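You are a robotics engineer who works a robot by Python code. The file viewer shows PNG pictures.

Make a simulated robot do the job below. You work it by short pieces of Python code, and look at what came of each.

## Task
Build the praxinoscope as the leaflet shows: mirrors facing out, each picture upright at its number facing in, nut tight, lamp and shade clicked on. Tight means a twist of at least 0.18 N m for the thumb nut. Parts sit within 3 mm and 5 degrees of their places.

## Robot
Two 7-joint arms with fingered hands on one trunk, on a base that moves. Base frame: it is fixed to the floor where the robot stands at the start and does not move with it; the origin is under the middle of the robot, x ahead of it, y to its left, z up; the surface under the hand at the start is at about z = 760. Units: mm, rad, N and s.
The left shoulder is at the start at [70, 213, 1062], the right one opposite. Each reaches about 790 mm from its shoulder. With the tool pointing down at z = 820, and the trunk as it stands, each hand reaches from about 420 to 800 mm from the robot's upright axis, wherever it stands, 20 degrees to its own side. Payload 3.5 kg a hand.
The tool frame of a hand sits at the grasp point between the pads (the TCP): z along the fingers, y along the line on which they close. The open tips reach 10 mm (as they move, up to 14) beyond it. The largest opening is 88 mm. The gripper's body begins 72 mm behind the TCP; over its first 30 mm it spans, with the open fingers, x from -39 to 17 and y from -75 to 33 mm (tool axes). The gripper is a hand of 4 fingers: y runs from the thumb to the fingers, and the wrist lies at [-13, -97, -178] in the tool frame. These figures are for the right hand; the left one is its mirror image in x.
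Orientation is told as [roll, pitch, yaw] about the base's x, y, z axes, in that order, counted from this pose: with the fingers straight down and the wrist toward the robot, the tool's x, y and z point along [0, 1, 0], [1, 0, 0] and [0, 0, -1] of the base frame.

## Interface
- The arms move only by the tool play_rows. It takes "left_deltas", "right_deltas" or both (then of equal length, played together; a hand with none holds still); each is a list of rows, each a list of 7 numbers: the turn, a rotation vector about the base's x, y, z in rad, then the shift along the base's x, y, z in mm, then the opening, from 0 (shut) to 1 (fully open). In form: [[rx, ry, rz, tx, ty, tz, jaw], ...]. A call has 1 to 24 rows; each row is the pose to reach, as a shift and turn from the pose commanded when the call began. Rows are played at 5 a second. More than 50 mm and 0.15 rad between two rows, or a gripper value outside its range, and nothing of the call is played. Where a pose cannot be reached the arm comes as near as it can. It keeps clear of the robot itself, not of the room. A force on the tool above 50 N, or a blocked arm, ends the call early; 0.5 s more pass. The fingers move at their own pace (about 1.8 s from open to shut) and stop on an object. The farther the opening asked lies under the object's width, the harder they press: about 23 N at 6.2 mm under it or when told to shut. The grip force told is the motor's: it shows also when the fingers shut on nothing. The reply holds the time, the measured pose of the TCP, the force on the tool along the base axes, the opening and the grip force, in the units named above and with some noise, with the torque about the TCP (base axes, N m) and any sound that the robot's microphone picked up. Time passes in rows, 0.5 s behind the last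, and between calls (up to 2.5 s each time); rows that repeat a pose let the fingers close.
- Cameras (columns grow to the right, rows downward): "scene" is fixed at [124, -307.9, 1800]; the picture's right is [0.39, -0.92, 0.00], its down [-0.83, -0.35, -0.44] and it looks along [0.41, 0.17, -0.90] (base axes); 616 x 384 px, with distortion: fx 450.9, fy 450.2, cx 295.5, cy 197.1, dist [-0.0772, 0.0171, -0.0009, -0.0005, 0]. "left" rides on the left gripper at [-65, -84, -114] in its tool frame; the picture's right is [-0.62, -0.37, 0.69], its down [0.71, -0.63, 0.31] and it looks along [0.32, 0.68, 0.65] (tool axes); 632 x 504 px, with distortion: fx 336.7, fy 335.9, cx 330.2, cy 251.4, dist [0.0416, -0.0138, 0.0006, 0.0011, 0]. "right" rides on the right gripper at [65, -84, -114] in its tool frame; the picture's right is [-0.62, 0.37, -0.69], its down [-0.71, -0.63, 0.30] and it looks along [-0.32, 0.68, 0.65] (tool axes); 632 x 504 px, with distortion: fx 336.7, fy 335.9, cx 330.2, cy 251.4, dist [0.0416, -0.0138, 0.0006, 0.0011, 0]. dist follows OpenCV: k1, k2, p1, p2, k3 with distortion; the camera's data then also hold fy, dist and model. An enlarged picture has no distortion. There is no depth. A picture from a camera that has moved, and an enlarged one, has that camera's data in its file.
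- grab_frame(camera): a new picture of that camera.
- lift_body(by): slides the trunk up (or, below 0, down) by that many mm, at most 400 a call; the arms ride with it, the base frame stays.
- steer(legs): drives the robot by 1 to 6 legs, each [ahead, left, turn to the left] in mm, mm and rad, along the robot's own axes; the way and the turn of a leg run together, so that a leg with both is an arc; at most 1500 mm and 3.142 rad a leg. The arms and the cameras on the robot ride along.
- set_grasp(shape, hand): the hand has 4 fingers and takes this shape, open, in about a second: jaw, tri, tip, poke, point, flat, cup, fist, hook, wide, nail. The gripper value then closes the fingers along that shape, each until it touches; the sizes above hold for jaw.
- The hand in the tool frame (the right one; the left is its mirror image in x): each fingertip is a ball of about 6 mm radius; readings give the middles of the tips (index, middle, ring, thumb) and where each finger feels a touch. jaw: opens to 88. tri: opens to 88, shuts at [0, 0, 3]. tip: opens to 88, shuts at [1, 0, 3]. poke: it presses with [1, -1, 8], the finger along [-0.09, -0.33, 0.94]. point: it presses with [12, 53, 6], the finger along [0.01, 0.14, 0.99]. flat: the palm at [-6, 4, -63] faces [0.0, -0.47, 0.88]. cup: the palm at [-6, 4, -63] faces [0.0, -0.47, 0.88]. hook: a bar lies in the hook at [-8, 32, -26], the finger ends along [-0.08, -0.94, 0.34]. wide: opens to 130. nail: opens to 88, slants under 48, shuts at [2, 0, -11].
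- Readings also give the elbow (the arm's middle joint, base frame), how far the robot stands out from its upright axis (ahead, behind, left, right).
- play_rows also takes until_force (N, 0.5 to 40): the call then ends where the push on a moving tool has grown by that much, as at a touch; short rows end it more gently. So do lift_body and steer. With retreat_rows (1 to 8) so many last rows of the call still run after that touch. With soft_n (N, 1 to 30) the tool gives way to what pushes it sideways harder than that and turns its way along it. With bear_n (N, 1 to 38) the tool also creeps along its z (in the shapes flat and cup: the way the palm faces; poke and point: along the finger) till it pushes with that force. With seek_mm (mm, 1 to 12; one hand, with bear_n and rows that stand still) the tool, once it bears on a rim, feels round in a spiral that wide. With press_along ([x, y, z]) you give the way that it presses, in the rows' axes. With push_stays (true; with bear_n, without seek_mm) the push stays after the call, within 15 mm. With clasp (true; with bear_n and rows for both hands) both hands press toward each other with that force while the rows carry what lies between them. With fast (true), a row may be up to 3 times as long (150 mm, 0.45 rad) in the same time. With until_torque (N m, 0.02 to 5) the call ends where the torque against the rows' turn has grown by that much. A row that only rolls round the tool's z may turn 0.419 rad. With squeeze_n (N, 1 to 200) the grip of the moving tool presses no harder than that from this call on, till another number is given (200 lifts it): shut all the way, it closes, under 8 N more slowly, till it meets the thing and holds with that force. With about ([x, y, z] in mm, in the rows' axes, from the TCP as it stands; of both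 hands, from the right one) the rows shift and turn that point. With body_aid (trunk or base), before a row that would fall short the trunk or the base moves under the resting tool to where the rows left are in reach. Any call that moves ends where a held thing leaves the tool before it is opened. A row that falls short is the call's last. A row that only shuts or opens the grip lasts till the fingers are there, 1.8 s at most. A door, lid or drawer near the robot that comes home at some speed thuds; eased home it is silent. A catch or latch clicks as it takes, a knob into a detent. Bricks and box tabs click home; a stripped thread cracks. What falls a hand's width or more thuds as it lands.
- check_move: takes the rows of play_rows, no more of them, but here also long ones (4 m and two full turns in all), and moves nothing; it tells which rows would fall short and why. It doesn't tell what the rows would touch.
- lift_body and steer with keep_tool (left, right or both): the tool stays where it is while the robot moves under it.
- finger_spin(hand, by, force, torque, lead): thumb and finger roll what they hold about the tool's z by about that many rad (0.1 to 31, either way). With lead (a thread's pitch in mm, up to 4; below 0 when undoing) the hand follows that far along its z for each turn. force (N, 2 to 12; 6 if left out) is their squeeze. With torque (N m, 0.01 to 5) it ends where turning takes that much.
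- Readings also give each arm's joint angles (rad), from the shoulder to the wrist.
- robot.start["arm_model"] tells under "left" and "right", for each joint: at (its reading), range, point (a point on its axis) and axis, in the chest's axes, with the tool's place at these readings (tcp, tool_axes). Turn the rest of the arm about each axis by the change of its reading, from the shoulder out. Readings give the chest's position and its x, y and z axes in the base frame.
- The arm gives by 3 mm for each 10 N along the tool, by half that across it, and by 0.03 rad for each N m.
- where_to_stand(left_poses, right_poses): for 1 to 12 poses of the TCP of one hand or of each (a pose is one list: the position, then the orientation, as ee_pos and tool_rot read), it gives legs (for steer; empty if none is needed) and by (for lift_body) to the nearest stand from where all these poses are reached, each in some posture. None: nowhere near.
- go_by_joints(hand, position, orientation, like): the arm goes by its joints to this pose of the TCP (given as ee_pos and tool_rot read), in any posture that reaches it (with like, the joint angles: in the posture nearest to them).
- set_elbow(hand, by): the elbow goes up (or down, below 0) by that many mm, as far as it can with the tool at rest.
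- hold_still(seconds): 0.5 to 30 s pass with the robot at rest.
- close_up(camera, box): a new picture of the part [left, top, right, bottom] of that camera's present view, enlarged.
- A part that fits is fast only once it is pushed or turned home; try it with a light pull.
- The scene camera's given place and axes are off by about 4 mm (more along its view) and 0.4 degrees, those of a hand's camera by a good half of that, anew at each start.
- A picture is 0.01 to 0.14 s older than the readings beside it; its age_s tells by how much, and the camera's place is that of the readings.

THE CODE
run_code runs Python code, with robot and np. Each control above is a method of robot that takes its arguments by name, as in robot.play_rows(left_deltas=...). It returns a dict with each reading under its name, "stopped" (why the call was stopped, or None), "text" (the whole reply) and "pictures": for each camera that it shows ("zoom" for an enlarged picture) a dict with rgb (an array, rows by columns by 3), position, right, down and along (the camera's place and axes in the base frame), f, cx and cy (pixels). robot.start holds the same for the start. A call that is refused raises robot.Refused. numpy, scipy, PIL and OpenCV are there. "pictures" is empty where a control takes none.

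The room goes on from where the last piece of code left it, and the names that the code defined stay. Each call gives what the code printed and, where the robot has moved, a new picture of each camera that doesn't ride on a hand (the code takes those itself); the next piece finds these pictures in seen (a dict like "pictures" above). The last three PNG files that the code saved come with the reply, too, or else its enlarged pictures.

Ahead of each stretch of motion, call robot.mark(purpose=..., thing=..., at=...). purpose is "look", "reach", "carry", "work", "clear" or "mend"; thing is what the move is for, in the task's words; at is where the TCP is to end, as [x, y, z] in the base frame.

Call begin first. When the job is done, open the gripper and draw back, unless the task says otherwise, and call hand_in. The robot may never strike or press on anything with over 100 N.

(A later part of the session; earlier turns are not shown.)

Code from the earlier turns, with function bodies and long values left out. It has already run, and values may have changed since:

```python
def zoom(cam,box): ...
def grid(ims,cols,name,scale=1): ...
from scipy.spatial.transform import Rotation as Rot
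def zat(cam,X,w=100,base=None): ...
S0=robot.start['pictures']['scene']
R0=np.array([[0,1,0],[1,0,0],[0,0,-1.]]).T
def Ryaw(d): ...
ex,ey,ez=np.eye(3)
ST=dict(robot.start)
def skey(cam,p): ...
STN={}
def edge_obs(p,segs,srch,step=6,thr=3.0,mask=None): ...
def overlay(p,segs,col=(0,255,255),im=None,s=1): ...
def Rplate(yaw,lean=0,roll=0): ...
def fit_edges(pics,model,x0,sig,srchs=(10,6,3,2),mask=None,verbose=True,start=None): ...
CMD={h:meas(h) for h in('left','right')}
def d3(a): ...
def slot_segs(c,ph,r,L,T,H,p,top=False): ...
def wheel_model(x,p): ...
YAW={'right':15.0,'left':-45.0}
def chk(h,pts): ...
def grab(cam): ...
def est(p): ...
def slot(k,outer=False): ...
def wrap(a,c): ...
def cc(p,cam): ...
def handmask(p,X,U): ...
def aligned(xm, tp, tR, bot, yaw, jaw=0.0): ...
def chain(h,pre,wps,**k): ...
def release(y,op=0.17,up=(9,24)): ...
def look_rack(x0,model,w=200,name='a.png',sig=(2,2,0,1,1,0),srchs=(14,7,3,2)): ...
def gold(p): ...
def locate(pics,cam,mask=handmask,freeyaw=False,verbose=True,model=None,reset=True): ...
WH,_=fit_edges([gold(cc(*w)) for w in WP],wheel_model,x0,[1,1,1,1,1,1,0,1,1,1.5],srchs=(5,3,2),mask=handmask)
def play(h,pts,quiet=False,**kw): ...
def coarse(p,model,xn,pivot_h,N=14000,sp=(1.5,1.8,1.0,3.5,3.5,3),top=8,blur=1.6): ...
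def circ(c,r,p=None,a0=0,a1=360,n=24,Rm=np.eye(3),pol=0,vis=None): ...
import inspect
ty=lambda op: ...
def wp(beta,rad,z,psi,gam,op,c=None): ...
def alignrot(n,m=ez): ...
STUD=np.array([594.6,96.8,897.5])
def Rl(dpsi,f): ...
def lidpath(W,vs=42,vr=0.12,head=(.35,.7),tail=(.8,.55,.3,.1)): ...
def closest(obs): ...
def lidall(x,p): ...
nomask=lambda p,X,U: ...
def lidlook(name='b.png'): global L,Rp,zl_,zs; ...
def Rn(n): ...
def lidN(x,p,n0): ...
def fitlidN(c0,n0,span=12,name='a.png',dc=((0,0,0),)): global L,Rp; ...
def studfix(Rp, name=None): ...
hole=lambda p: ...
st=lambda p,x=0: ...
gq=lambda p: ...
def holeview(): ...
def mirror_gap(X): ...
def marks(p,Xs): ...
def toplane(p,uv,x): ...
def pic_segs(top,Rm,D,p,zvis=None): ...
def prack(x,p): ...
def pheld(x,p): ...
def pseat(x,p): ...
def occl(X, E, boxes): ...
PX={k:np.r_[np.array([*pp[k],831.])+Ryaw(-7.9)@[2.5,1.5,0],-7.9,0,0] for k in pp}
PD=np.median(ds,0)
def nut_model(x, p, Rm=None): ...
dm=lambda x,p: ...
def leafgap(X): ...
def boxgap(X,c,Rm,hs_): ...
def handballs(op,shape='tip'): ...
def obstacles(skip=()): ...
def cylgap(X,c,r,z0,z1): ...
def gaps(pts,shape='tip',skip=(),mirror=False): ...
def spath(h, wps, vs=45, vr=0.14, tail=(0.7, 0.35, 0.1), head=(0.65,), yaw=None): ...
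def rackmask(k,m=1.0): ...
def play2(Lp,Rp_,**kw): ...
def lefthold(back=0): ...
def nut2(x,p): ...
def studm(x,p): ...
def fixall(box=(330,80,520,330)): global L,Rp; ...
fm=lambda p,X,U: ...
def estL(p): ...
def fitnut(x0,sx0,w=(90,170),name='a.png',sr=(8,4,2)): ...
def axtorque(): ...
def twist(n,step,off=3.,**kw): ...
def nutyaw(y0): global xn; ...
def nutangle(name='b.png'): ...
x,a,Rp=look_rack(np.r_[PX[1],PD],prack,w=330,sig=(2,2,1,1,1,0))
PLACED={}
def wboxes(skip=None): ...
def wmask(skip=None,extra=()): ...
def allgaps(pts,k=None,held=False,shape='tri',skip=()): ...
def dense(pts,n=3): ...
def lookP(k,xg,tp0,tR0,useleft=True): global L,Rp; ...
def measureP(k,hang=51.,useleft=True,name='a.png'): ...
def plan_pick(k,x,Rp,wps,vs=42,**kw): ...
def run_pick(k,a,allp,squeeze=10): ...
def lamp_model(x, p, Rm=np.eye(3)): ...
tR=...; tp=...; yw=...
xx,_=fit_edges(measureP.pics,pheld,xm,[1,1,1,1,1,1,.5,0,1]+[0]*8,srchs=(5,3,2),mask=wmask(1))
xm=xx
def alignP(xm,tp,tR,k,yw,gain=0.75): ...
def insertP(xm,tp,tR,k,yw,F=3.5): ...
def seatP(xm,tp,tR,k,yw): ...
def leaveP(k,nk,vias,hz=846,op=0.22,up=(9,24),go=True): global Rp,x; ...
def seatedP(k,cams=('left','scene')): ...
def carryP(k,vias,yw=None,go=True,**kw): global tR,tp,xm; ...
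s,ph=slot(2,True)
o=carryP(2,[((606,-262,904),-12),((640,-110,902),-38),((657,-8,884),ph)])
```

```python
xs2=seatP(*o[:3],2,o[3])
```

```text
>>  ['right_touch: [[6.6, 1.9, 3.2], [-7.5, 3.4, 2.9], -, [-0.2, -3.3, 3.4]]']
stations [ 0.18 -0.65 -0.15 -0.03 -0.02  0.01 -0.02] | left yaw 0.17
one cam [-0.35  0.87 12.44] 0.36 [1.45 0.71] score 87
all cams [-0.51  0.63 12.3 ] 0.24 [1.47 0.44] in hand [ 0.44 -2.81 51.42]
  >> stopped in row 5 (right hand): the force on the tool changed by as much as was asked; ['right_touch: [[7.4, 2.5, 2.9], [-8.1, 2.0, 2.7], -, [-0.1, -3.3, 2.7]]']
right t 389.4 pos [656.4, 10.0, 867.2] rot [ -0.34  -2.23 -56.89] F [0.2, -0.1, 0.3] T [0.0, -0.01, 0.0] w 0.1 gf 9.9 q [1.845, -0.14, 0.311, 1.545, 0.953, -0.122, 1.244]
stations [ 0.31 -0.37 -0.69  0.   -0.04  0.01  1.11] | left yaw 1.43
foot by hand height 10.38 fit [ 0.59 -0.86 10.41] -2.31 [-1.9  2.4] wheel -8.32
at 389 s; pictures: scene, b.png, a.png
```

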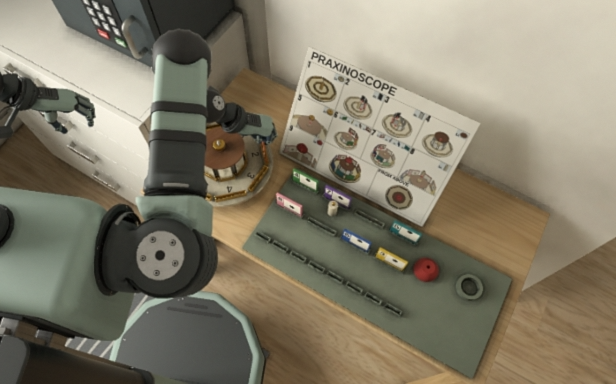

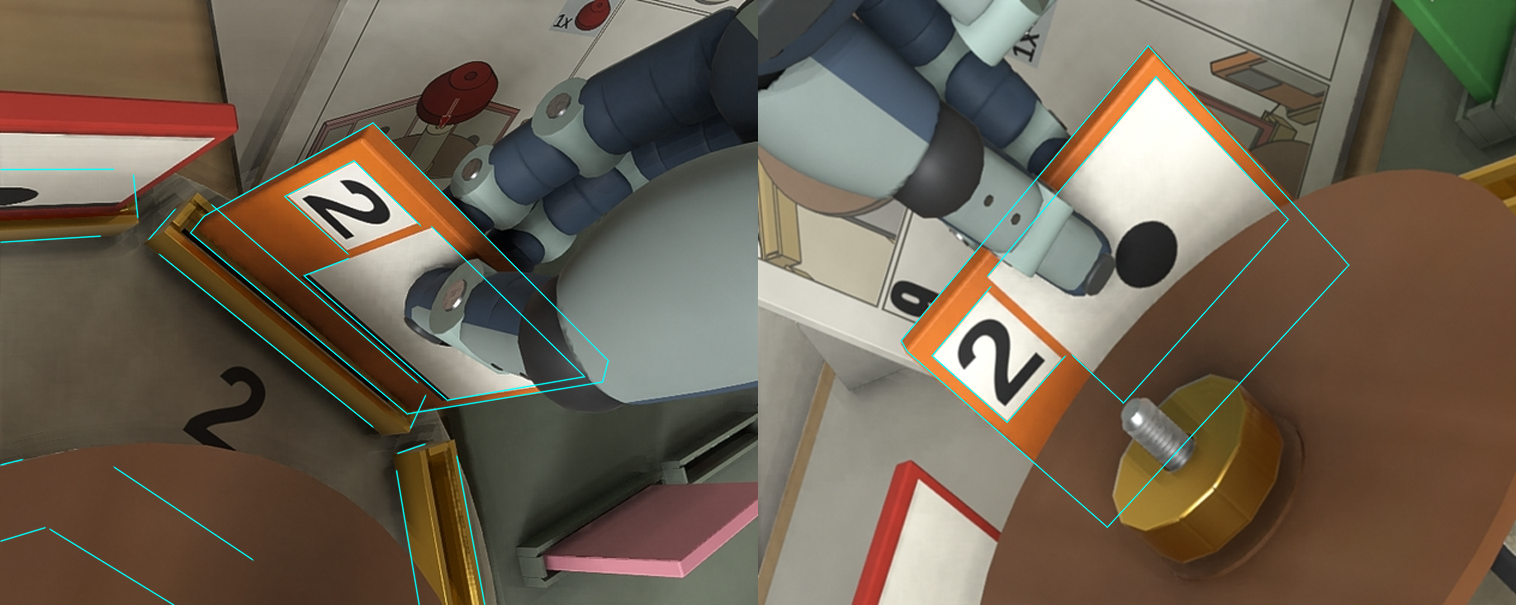

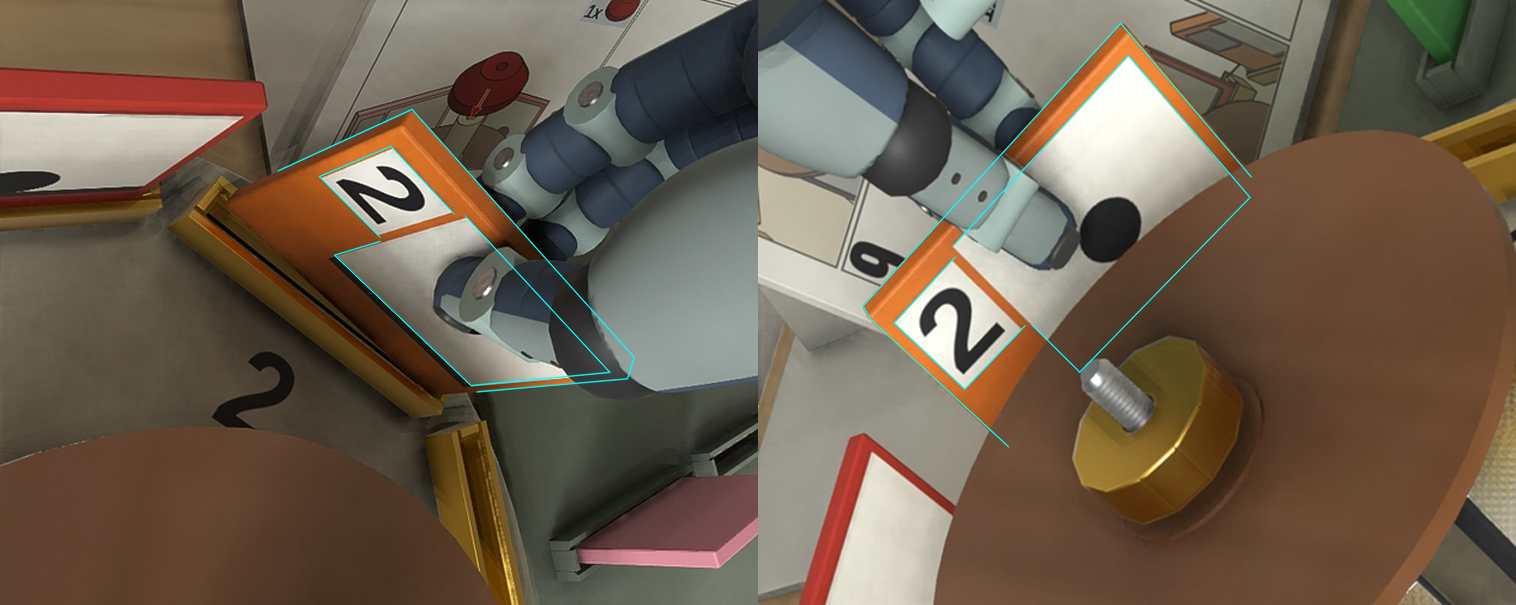

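```python
tp,tR=CMD['right'];s,ph=slot(2,True);xq=xs2.copy()
robot.mark(purpose='mend',thing='picture 2',at=list(map(float,tp+3*ez)))
pa=aligned(xq,tp,tR,[*s[:2],s[2]+13.5],ph)
r=play('right',[(tp+ez*2.5,tR,0.,ph),pa])
def lift_(p): return dict({k:v for k,v in p.items() if not k.startswith('_') and k!='sm'},rgb=(np.clip(p['rgb']/255.,0,1)**0.5*255).astype(np.uint8))
o=measureP(2,51.2)
z1=cc(zat('right',s+d3(ph+90)*25+ez*14,110,Rp),'right');z2=cc(zat('right',s-d3(ph+90)*25+ez*14,110,Rp),'right')
grid([overlay(gq(p),pheld(o[0],p)) for p in(z1,z2)],2,'b.png')
```

```text
  >>  ['right_touch: [[8.5, 2.1, 2.5], [-6.7, 1.7, 2.6], -, [0.7, -2.5, 2.8]]']
right t 390.3 pos [659.7, 11.5, 869.6] rot [ -2.52  -0.57 -54.49] F [-0.1, 0.5, 1.0] T [-0.02, 0.01, 0.02] w 0.2 gf 10.8 q [1.862, -0.126, 0.304, 1.541, 0.922, -0.145, 1.168]
stations [-0.35 -1.05 -0.66 -0.05  0.01  0.02  0.32] | left yaw 0.22
one cam [ 0.29 -0.25 13.84] -1.53 [-0.03  0.17] score 110
all cams [ 0.21 -0.83 12.98] -1.78 [ 0.16 -0.  ] in hand [ 2.23 -1.16 51.63]
at 390 s; pictures: scene, a.png, b.png
```

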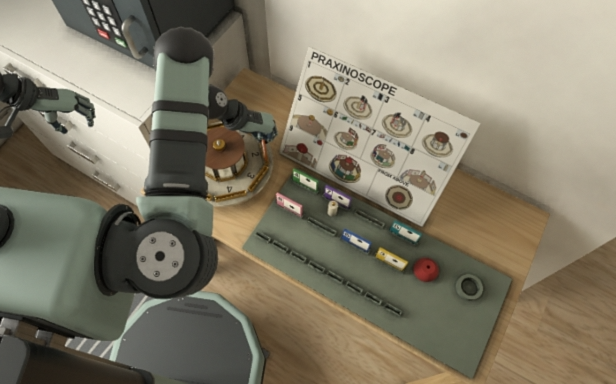

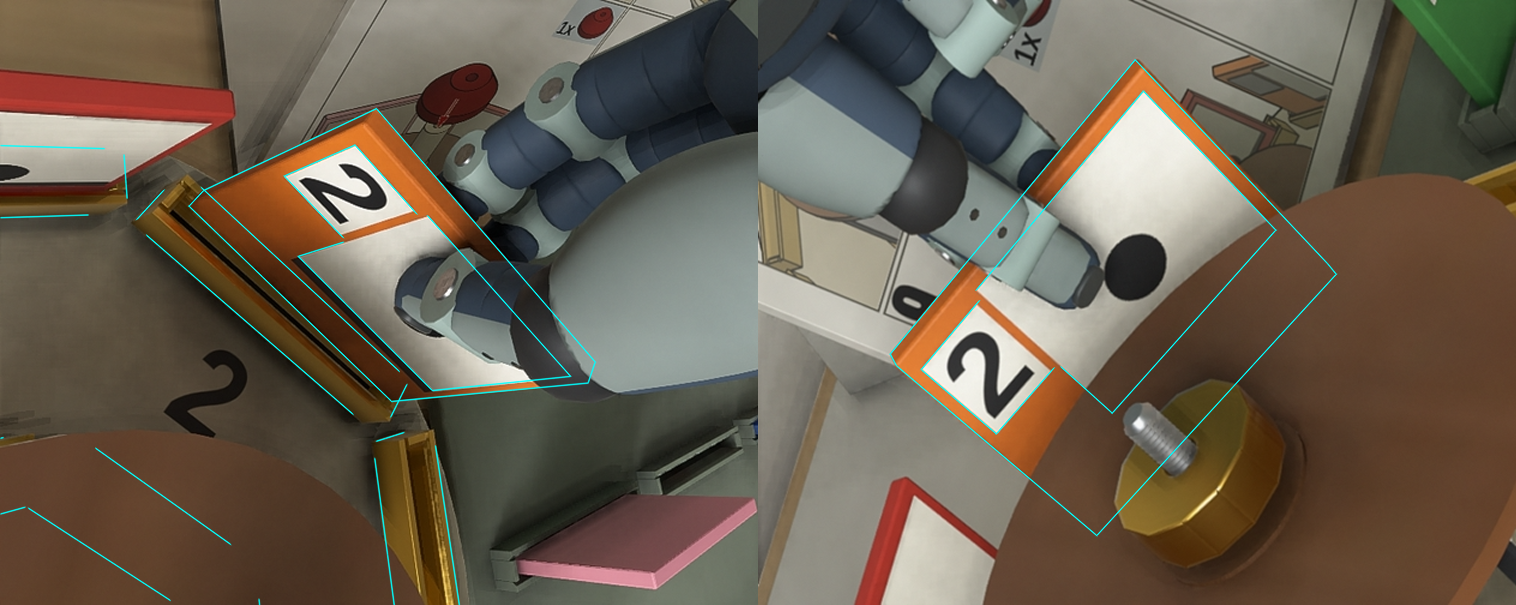

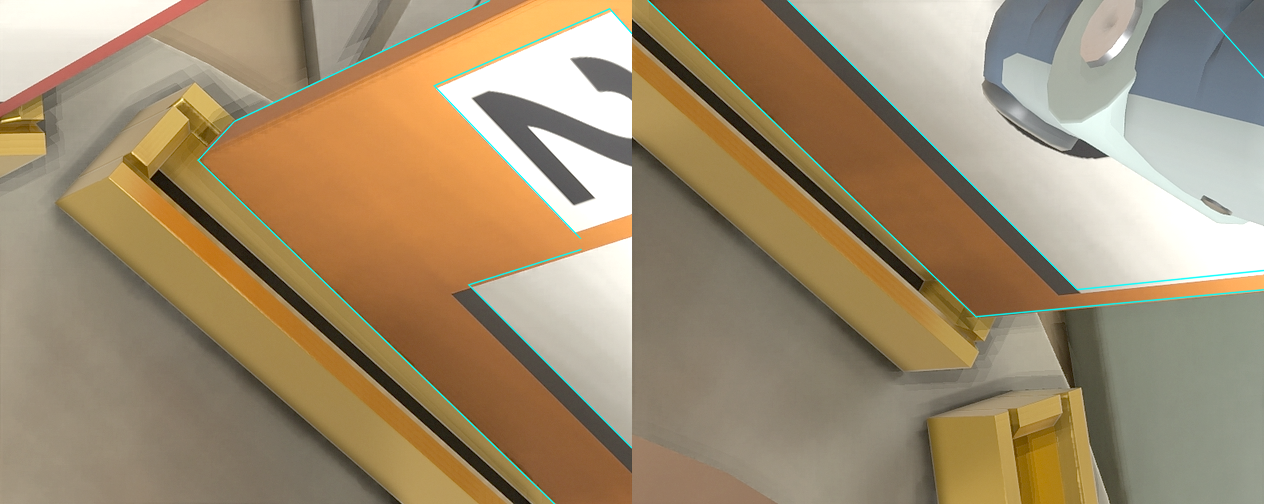

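```python
def pnb(x,p): Rm=Rplate(*x[3:6]);return pic_segs(x[:3]+Rm[:,2]*x[8],Rm,x[6:],p,zvis=6.)
def measureP(k,hang=51.,useleft=True,name='a.png',prev=None):
    tp,tR=CMD['right'];pics,tp,tR,xs,xl=lookP(k,tp+tR@[0,-1,hang],tp,tR,useleft)
    if abs(xs[6]-xl[6])<.6: WH[3]+=(xs[6]+xl[6])/2
    else: print('yaw disagreement')
    s,ph=slot(k,True);yw=wrap(ph,YAW['right']);e=Rot.from_matrix(Ryaw(-yw)@tR@R0.T).as_euler('yxz',degrees=True);Rm=Rplate(yw+e[2],e[0]+1.5,e[1])
    xn=[*(tp+tR@[0,-.7,3]-Rm[:,2]*(hang-3)),yw+e[2],e[0]+1.5,e[1],*PD];best=None;mk=wmask(k);z11=[0]*len(PD);C_=coarse(pics[0],pnb,xn,hang-3)
    if prev is not None:
        e=Rot.from_matrix(Ryaw(-yw)@tR@prev[1]).as_euler('yxz',degrees=True);C_.append(np.r_[tp+tR@prev[0],yw+e[2],e[0],e[1],PD])
    for x0 in C_:
        x,_=fit_edges(pics[:1],pnb,x0,[2,2,1.2,3,3,3]+z11,srchs=(8,4,2),mask=mk,verbose=False)
        x,_=fit_edges(pics[:1],pheld,x,[1,1,1,2,2,2]+z11,srchs=(2,1.5),mask=mk,verbose=False);sc=sum(q[4] for q in edge_obs(pics[0],pheld(x,pics[0]),1.0,mask=mk))
        if best is None or sc>best[0]: best=(sc,x)
    x1=best[1];print('one cam',x1[:3]-s,round(x1[3]-yw,2),x1[4:6],'score',round(best[0]))
    xm,_=fit_edges(pics,pnb,x1,[1,1,1,2,2,2]+z11,srchs=(5,3),mask=mk,verbose=False)
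    xm,_=fit_edges(pics,pheld,xm,[1,1,1,2,2,2]+z11,srchs=(2,1.5),mask=mk,verbose=False)
    measureP.inhand=(tR.T@(xm[:3]-tp),tR.T@Rplate(*xm[3:6]));measureP.change=0 if prev is None else np.linalg.norm((measureP.inhand[0]-prev[0])[:2])
    print('all cams',xm[:3]-s,round(xm[3]-yw,2),xm[4:6],'in hand',measureP.inhand[0],'change',round(measureP.change,2))
    grid([overlay(p,pheld(xm,p),s=1.2) for i,p in enumerate(pics)],2,name);measureP.score=best[0];measureP.pics=pics
    return xm,tp,tR,yw
measureP.useleft=True
def alignP(xm,tp,tR,k,yw,gain=0.75):
    s,ph=slot(k,True);h0=xm[2]-s[2];hang=(tR.T@(xm[:3]-tp))[2];prev=(tR.T@(xm[:3]-tp),tR.T@Rplate(*xm[3:6]))
    CMD['right']=(tp*gain+CMD['right'][0]*(1-gain),tR)
    robot.mark(purpose='carry',thing=f'picture {k} into slot {k}',at=list(map(float,aligned(xm,tp,tR,s,yw)[0])))
    h1=13. if h0>13.7 else max(h0-.2,12)
    pts=[aligned(xm,tp,tR,[*s[:2],s[2]+d],yw) for d in(((h0+h1)/2,h1) if h0>13.7 else (h1,))]
    r=play('right',pts,quiet=True)
    if r['stopped']: return None
    return measureP(k,hang,measureP.useleft,'b.png',prev)
def seatP(xm,tp,tR,k,yw):
    o=alignP(xm,tp,tR,k,yw)
    if o is None: return None
    xm,tp,tR,yw=o;s,ph=slot(k,True);seatP.last=o
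    if np.linalg.norm(xm[:2]-s[:2])>1.9 or abs(xm[3]-yw)>1.5 or measureP.score<45 or measureP.change>0.9: print('look first');return None
    return insertP(xm,tp,tR,k,yw)
xs2=insertP(*o[:3],2,o[3])
```

```text
>> stopped in row 12 (right hand): the force on the tool changed by as much as was asked ['right_touch: [[7.7, 2.0, 4.5], [-7.7, 1.6, 3.3], -, [-0.2, -3.0, 2.6]]']
right t 393.1 pos [660.8, 11.7, 857.2] rot [ -2.98  -0.52 -52.94] F [0.7, -0.7, 1.2] T [0.0, 0.0, -0.04] w 0.4 gf 9.9 q [1.822, -0.134, 0.288, 1.51, 0.906, -0.126, 1.148]
stations [ 0.16 -0.41 -0.35 -0.04  0.03  0.01 -0.25] | left yaw -0.16
foot by hand height -1.74 fit [0.54 0.54 0.03] 0.39 [ 0.8 -0. ] wheel -8.26
at 393 s; pictures: scene, a.png
```

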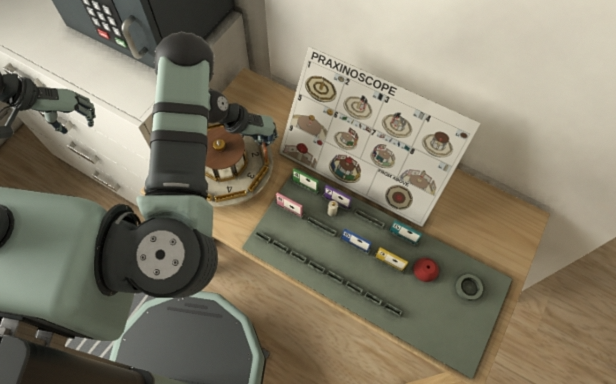

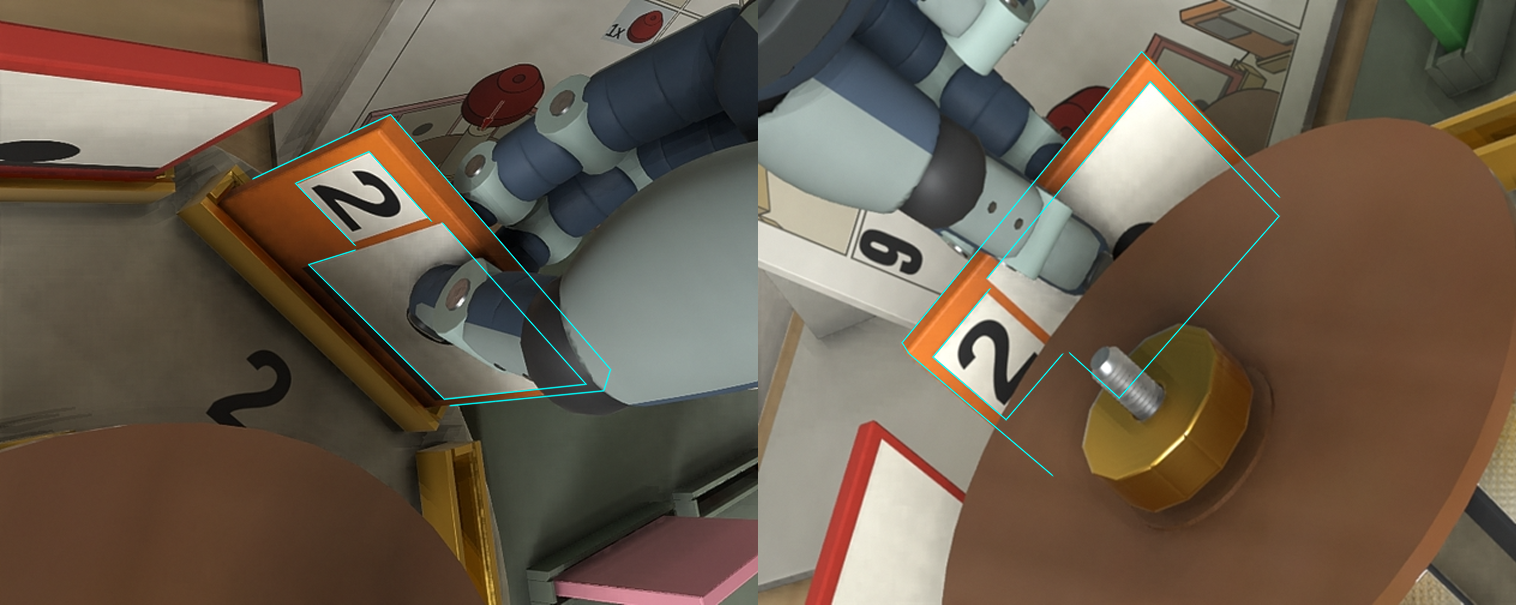

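```python
leaveP(2,3,[((635,-50,898),-45),((530,-310,872),-12)])
```

```text
15 every row is in reach {"('set', 2)": 7.1, "('pic', 3)": 10.6}
right t 398.6 pos [510.2, -379.3, 846.3] rot [-0.23  0.06 -7.68] F [0.2, -0.2, 0.0] T [0.01, 0.01, -0.02] w 18.3 gf 0.1 q [2.175, 1.056, -0.874, 1.794, -0.805, 0.368, -0.885]
fit [ 510.45 -379.67  831.14   -7.57   -0.5    -0.19   69.17    5.03   61.16  -32.12   13.99    2.69   43.86   32.08   15.      4.64   26.78] sd [0.51 0.31 0.82 0.23 0.28] n 80 med 0.06
slot 2 off [ 0.65  0.35 -0.25] yaw,lean,roll 0.62 [-0.47  0.08] sd [0.24 0.28 0.09 0.21 0.36 0.2 ] wheel -8.26 0.12
at 399 s; pictures: scene, a.png
```

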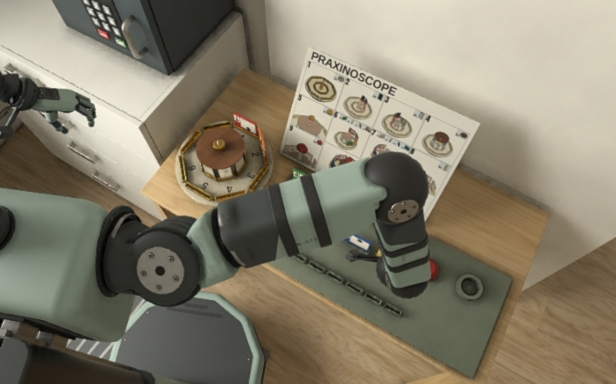

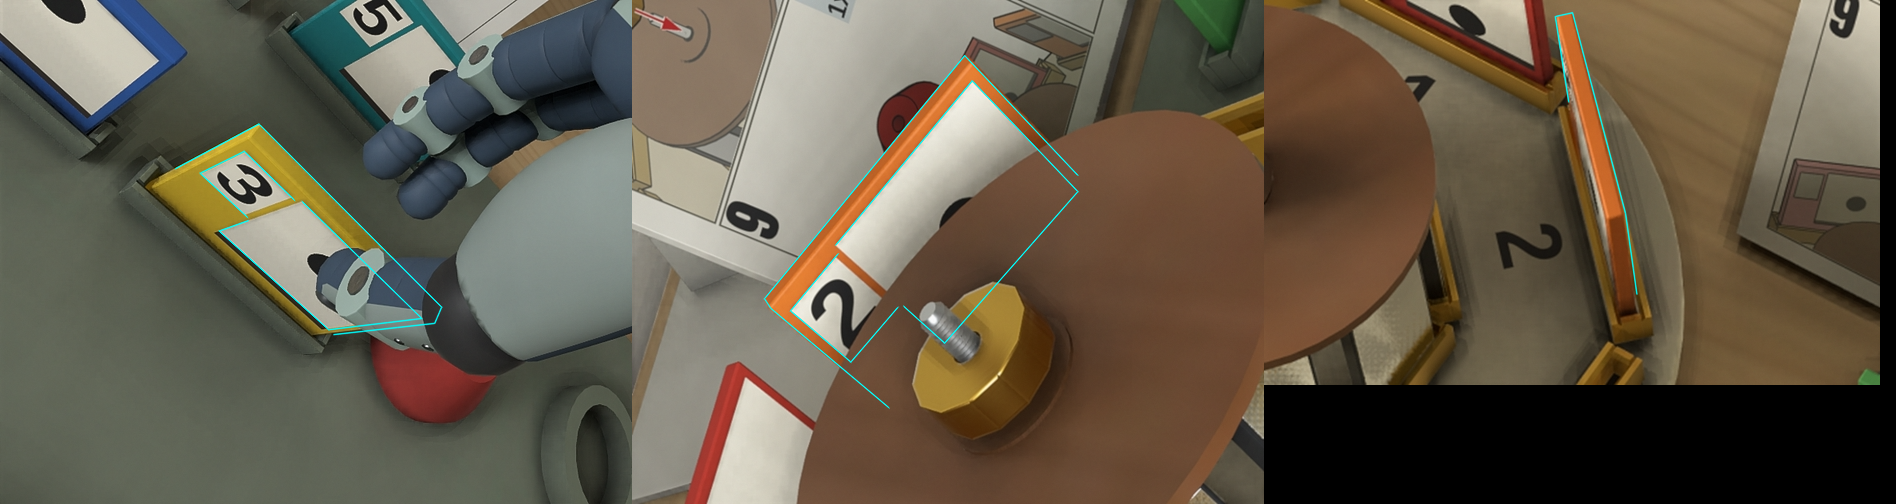

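```python
s,ph=slot(3,True);print(s,ph)
o=carryP(3,[((520,-335,905),-14),((555,-140,904),-68),((575,-30,884),ph)])
```

```text
[579.57  -8.31 805.44] -98.25820962685168
18 every row is in reach pick {} carry {'wheel': 5.9, "('pic', 6)": 9.0, "('pic', 8)": 13.1, "('set', 2)": 15.8}
  >>  ['right_touch: [[6.8, 1.9, 3.4], [-8.5, 2.2, 3.1], -, [-0.2, -2.7, 1.7]]']
  >>  ['right_touch: [[8.2, 0.9, 3.2], [-7.6, 2.1, 3.1], -, [0.2, -4.6, 1.3]]']
right t 405.7 pos [578.7, -11.4, 876.2] rot [  0.17  -0.06 -98.38] F [-0.1, 0.6, -0.4] T [-0.01, -0.01, -0.01] w 2.3 gf 10.1 q [1.937, -0.208, 0.209, 1.67, 0.744, -0.583, 1.955]
[[8.3, 5.1, 3.0], [-7.4, 4.8, 3.2], [-20.9, -3.7, -56.4], [0.6, -7.8, 1.8]]
stations [-0.06  0.12 -0.08  0.01  0.   -0.   -0.23] | left yaw 0.04
one cam [-1.17 -1.73 17.6 ] 2.58 [0.28 0.61] score 95
all cams [-1.42 -2.05 16.75] 2.05 [0.39 0.37] in hand [-0.4 -2.3 53.5] change 0
at 406 s; pictures: scene, a.png
```

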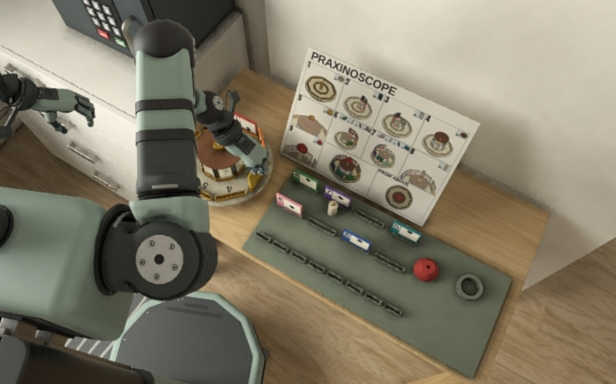

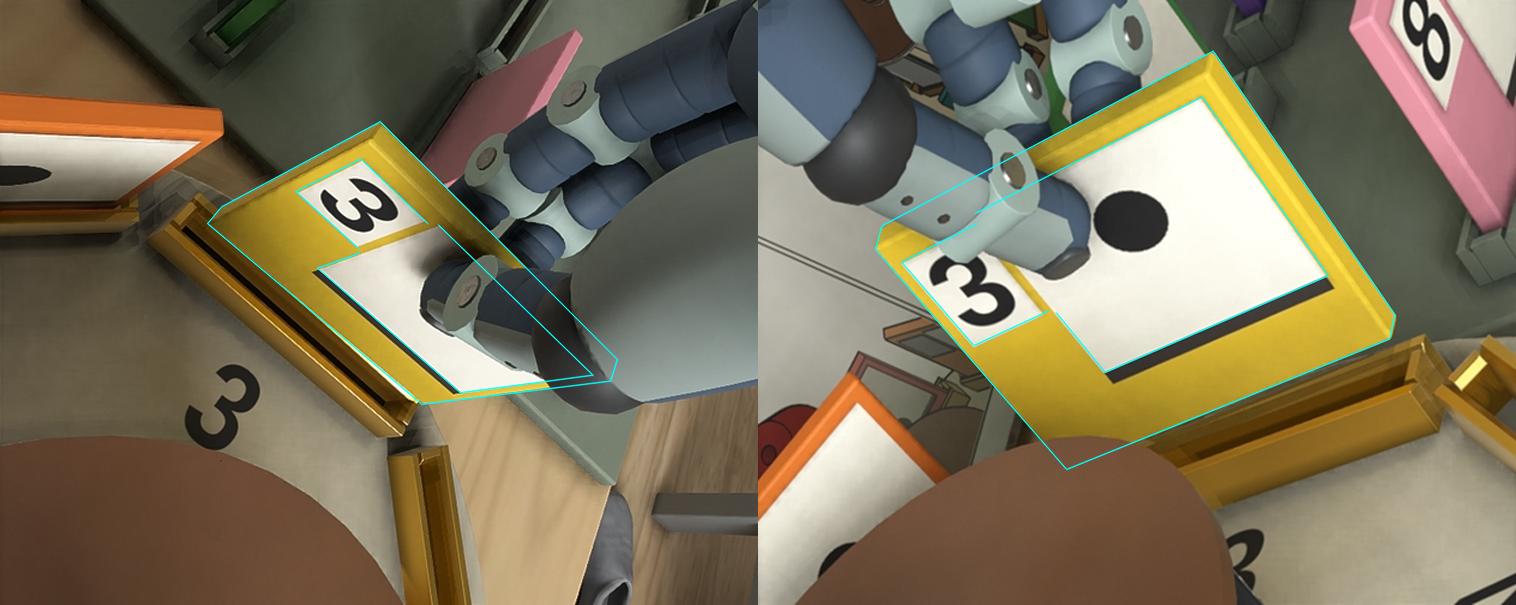

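```python
xs3=seatP(*o[:3],3,o[3])
```

```text
>>  ['right_touch: [[7.0, 1.7, 4.0], [-8.2, 1.9, 3.2], -, [-0.6, -3.7, 1.9]]']
stations [ 0.96  0.37  1.14  0.03  0.02 -0.02  0.18] | left yaw 0.12
one cam [-0.21  0.22 14.86] 0.17 [-0.16 -0.42] score 89
all cams [-0.    0.4  15.34] 0.32 [-0.28 -0.3 ] in hand [-0.26 -2.79 52.44] change 0.51
  >> stopped in row 6 (right hand): the force on the tool changed by as much as was asked; ['right_touch: [[6.0, 2.1, 3.1], [-8.1, 2.4, 3.6], -, [-1.1, -2.0, 2.3]]']
right t 408.3 pos [580.8, -10.5, 863.4] rot [  -0.11   -0.46 -100.38] F [0.4, -0.5, 0.1] T [-0.03, 0.04, 0.02] w 1.7 gf 10.3 q [1.887, -0.209, 0.199, 1.606, 0.75, -0.614, 1.962]
stations [-0.13 -0.27 -0.39 -0.01 -0.    0.01 -0.87] | left yaw -2.95
foot by hand height 5.24 fit [-6.22  1.78  5.91] -0.16 [ 1.41 -7.18] wheel -8.2
at 408 s; pictures: scene, b.png, a.png
```

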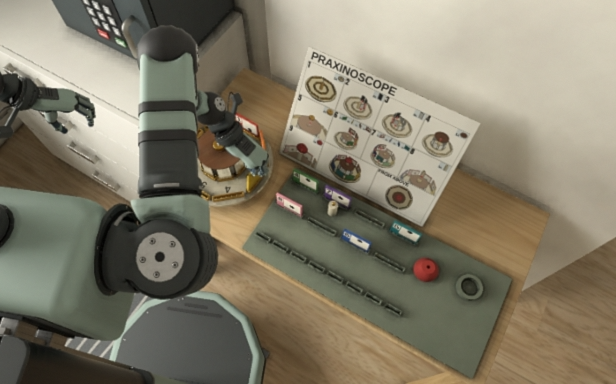

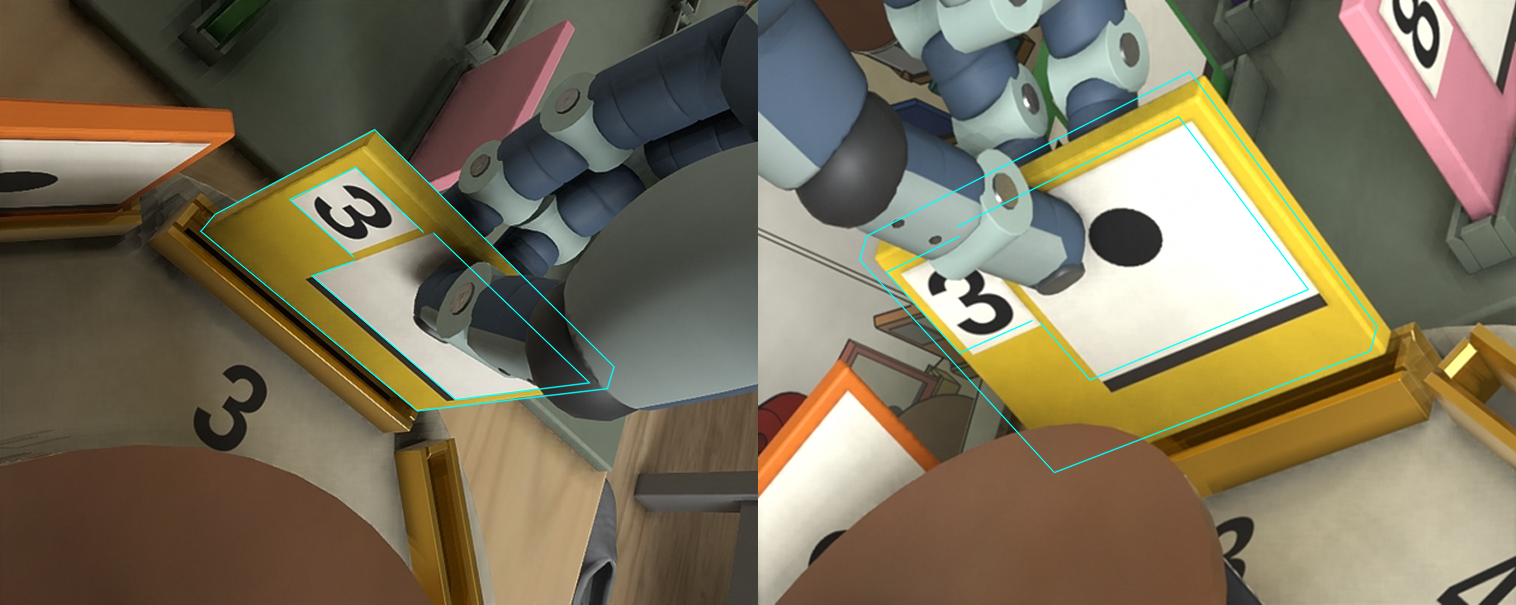

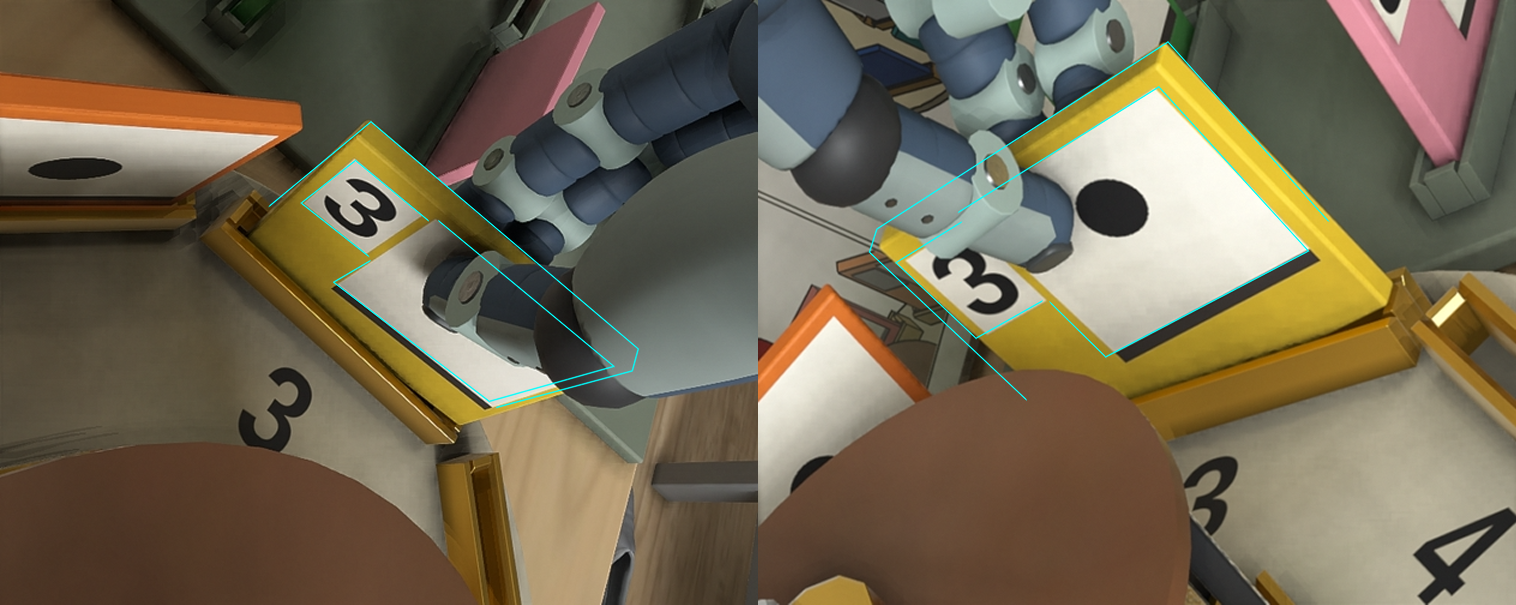

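```python
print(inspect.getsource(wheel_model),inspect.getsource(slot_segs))
LIDC=np.array([595.0,96.2,867.6])
def land_model(w,p,skip=None):
    if p.get('feat')=='gold': return wheel_model(w,p)
    S=circ(LIDC+4*ez,60,p,n=36,vis='far')+circ(LIDC,60,p,n=36,vis='near')+circ(w[:3],125.57,p,n=48,vis='far')+circ(w[:3]-9.2*ez,125.57,p,n=48,vis='near')
    for j,d in PLACED.items():
        if j==skip or d is True: continue
        ph=w[3]-45*(j-1);b=w[:3]+d3(ph)*w[5]+Ryaw(ph)@d[:3];S+=pseat(np.r_[b,ph+d[3],d[4],d[5],PD],p)
    return S
def lmask(skip,extra):
    m0=wmask(skip,extra);B=[(c,R_,h-[1.2,1.2,1.2]) for c,R_,h in wboxes(skip)[8:]]+wboxes()[:8]+list(extra)
    def m(p,X,U):
        if p.get('feat')=='gold': return m0(p,X,U)
        E=p['position'];o=occl(X,E,B)|handmask(p,X,U)
        if X[:,2].max()<867:
            t=(869-E[2])/(X[:,2]-E[2]);Q=E+(X-E)*t[:,None];o|=(t>0)&(t<1)&(np.linalg.norm(Q[:,:2]-STUD[:2],axis=1)<62)
        return o
    return m
def locate2(pics,cam,skip=None,extra=(),y0=0,ysd=3,sp=1.0):
    key=skey(cam,pics[0]);STN[key]=np.zeros(6);b0=[cc(p,cam) for p in pics];base=b0+[gold(p) for p in b0];c0=base[0]['position'];mk=lmask(skip,extra)
    def mod(x,p):
        w=WH.copy();w[3]+=x[6];Rr=Rot.from_rotvec(np.radians(x[3:6])).as_matrix()
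        return [None if s is None else ((s[0]-c0-x[:3])@Rr+c0,(s[1]-c0-x[:3])@Rr+c0,*s[2:]) for s in land_model(w,p,skip)]
    x,sd=fit_edges(base,mod,np.r_[np.zeros(6),y0],[sp,sp,sp,.12,.12,.12,ysd],srchs=(14,7,3,2),mask=mk,verbose=False)
    STN[key]=np.r_[x[:3],np.radians(x[3:6])];locate2.sd=sd
    locate2.score=sum(q[4] for p in base for q in edge_obs(p,mod(x,p),1.2,mask=mk));return x
Rp=grab('right');L=grab('left');s,ph=slot(3,True);box=(s+ez*36,Ryaw(ph),np.array([8,44,36.]))
zw=zoom('left',[325,45,515,245]);wr=zoom('right',[0,90,420,504]);wr2=zat('right',s+ez*8,230,Rp)
for y0 in(-1,-3):
    print('left',locate2([zw],'left',3,[box],y0),round(locate2.score),locate2.sd[[0,1,2,6]]);xr=locate2([wr,wr2],'right',3,[box],y0);print('right',xr,round(locate2.score),locate2.sd[[0,1,2,6]])
w_=WH.copy();w_[3]+=xr[6]
grid([overlay(p,land_model(w_,p,3)+wheel_model(w_,p)) for p in(cc(zw,'left'),cc(wr,'right'),cc(wr2,'right'))],3,'b.png')
```

```text
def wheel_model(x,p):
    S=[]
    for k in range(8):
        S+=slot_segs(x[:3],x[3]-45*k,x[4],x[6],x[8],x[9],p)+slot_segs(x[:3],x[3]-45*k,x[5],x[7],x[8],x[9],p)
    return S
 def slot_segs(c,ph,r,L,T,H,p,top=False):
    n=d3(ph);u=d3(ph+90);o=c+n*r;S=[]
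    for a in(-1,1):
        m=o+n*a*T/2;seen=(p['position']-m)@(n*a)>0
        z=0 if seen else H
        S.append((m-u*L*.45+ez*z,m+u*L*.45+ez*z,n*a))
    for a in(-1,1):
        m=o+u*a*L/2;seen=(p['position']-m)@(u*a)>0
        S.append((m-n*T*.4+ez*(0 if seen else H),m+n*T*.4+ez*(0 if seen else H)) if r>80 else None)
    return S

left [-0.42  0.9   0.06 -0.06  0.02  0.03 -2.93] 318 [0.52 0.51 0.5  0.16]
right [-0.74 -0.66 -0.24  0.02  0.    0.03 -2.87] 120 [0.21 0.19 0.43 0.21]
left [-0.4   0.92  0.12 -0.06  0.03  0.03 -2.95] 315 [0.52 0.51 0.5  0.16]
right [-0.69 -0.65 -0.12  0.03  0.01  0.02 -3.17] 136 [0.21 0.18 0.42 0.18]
at 408 s; pictures: b.png
```

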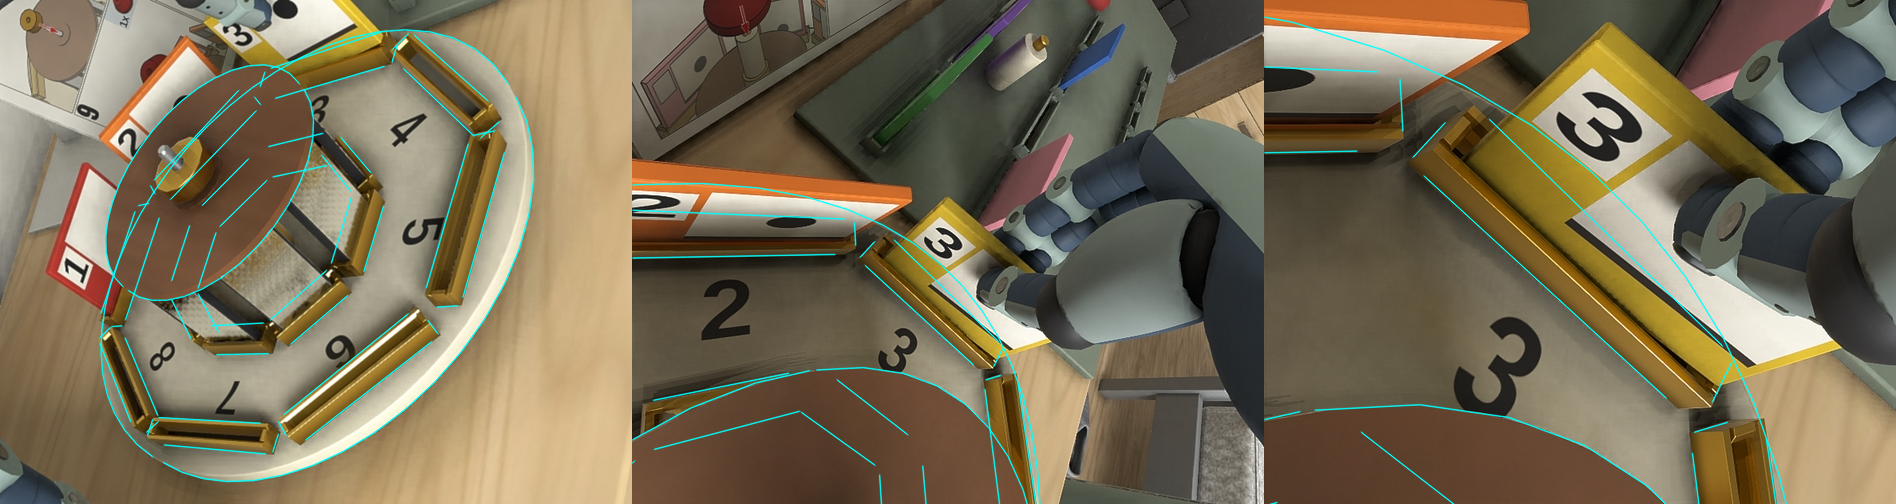

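```python
WH[3]+=-3.03;s,ph=slot(3,True);z11=[0]*len(PD)
pics=[cc(zat('right',s+ez*28,330,Rp),'right'),cc(zat('left',s+ez*32,105,L),'left')];mk=wmask(3)
pin=lambda x,p:pic_segs(x[:3]+Rplate(*x[3:6])[:,2]*x[8],Rplate(*x[3:6]),x[6:],p,zvis=12.)
x0=np.r_[xs3[:3],-100,1,-7.2,PD]
for P_ in([pics[0]],[pics[1]],pics):
    xq,sd=fit_edges(P_,pin,x0,[2,2,2,3,3,3]+z11,srchs=(14,8,4,2),mask=mk,verbose=False);Rm=Rplate(*xq[3:6])
    print(Ryaw(-ph)@(xq[:3]-s),round(xq[3]-ph,2),xq[4:6],'sd',sd[:6],'corners',[np.round(Ryaw(-ph)@(xq[:3]+Rm[:,1]*b_*35-s),1) for b_ in(1,-1)])
grid([overlay(p,pin(xq,p),s=1.2) for p in pics],2,'a.png');tp,tR=est(Rp);print('in hand',tR.T@(xq[:3]-tp))
```

```text
[-0.41 -2.63  6.29] 1.27 [ 1.23 -8.6 ] sd [0.51 0.23 0.58 0.29 0.27 0.41] corners [array([-1.2, 32. ,  1.1]), array([  0.4, -37.2,  11.5])]
[ 0.53 -2.29  5.38] 1.0 [ 1.22 -8.99] sd [0.61 0.78 0.66 0.21 0.25 0.18] corners [array([-0.1, 32.3, -0.1]), array([  1.1, -36.9,  10.8])]
[-0.22 -3.09  5.94] 0.83 [ 1.27 -9.23] sd [0.11 0.11 0.08 0.11 0.15 0.16] corners [array([-0.7, 31.5,  0.3]), array([  0.3, -37.6,  11.6])]
in hand [-9.36 -3.31 52.02]
at 408 s; pictures: a.png
```

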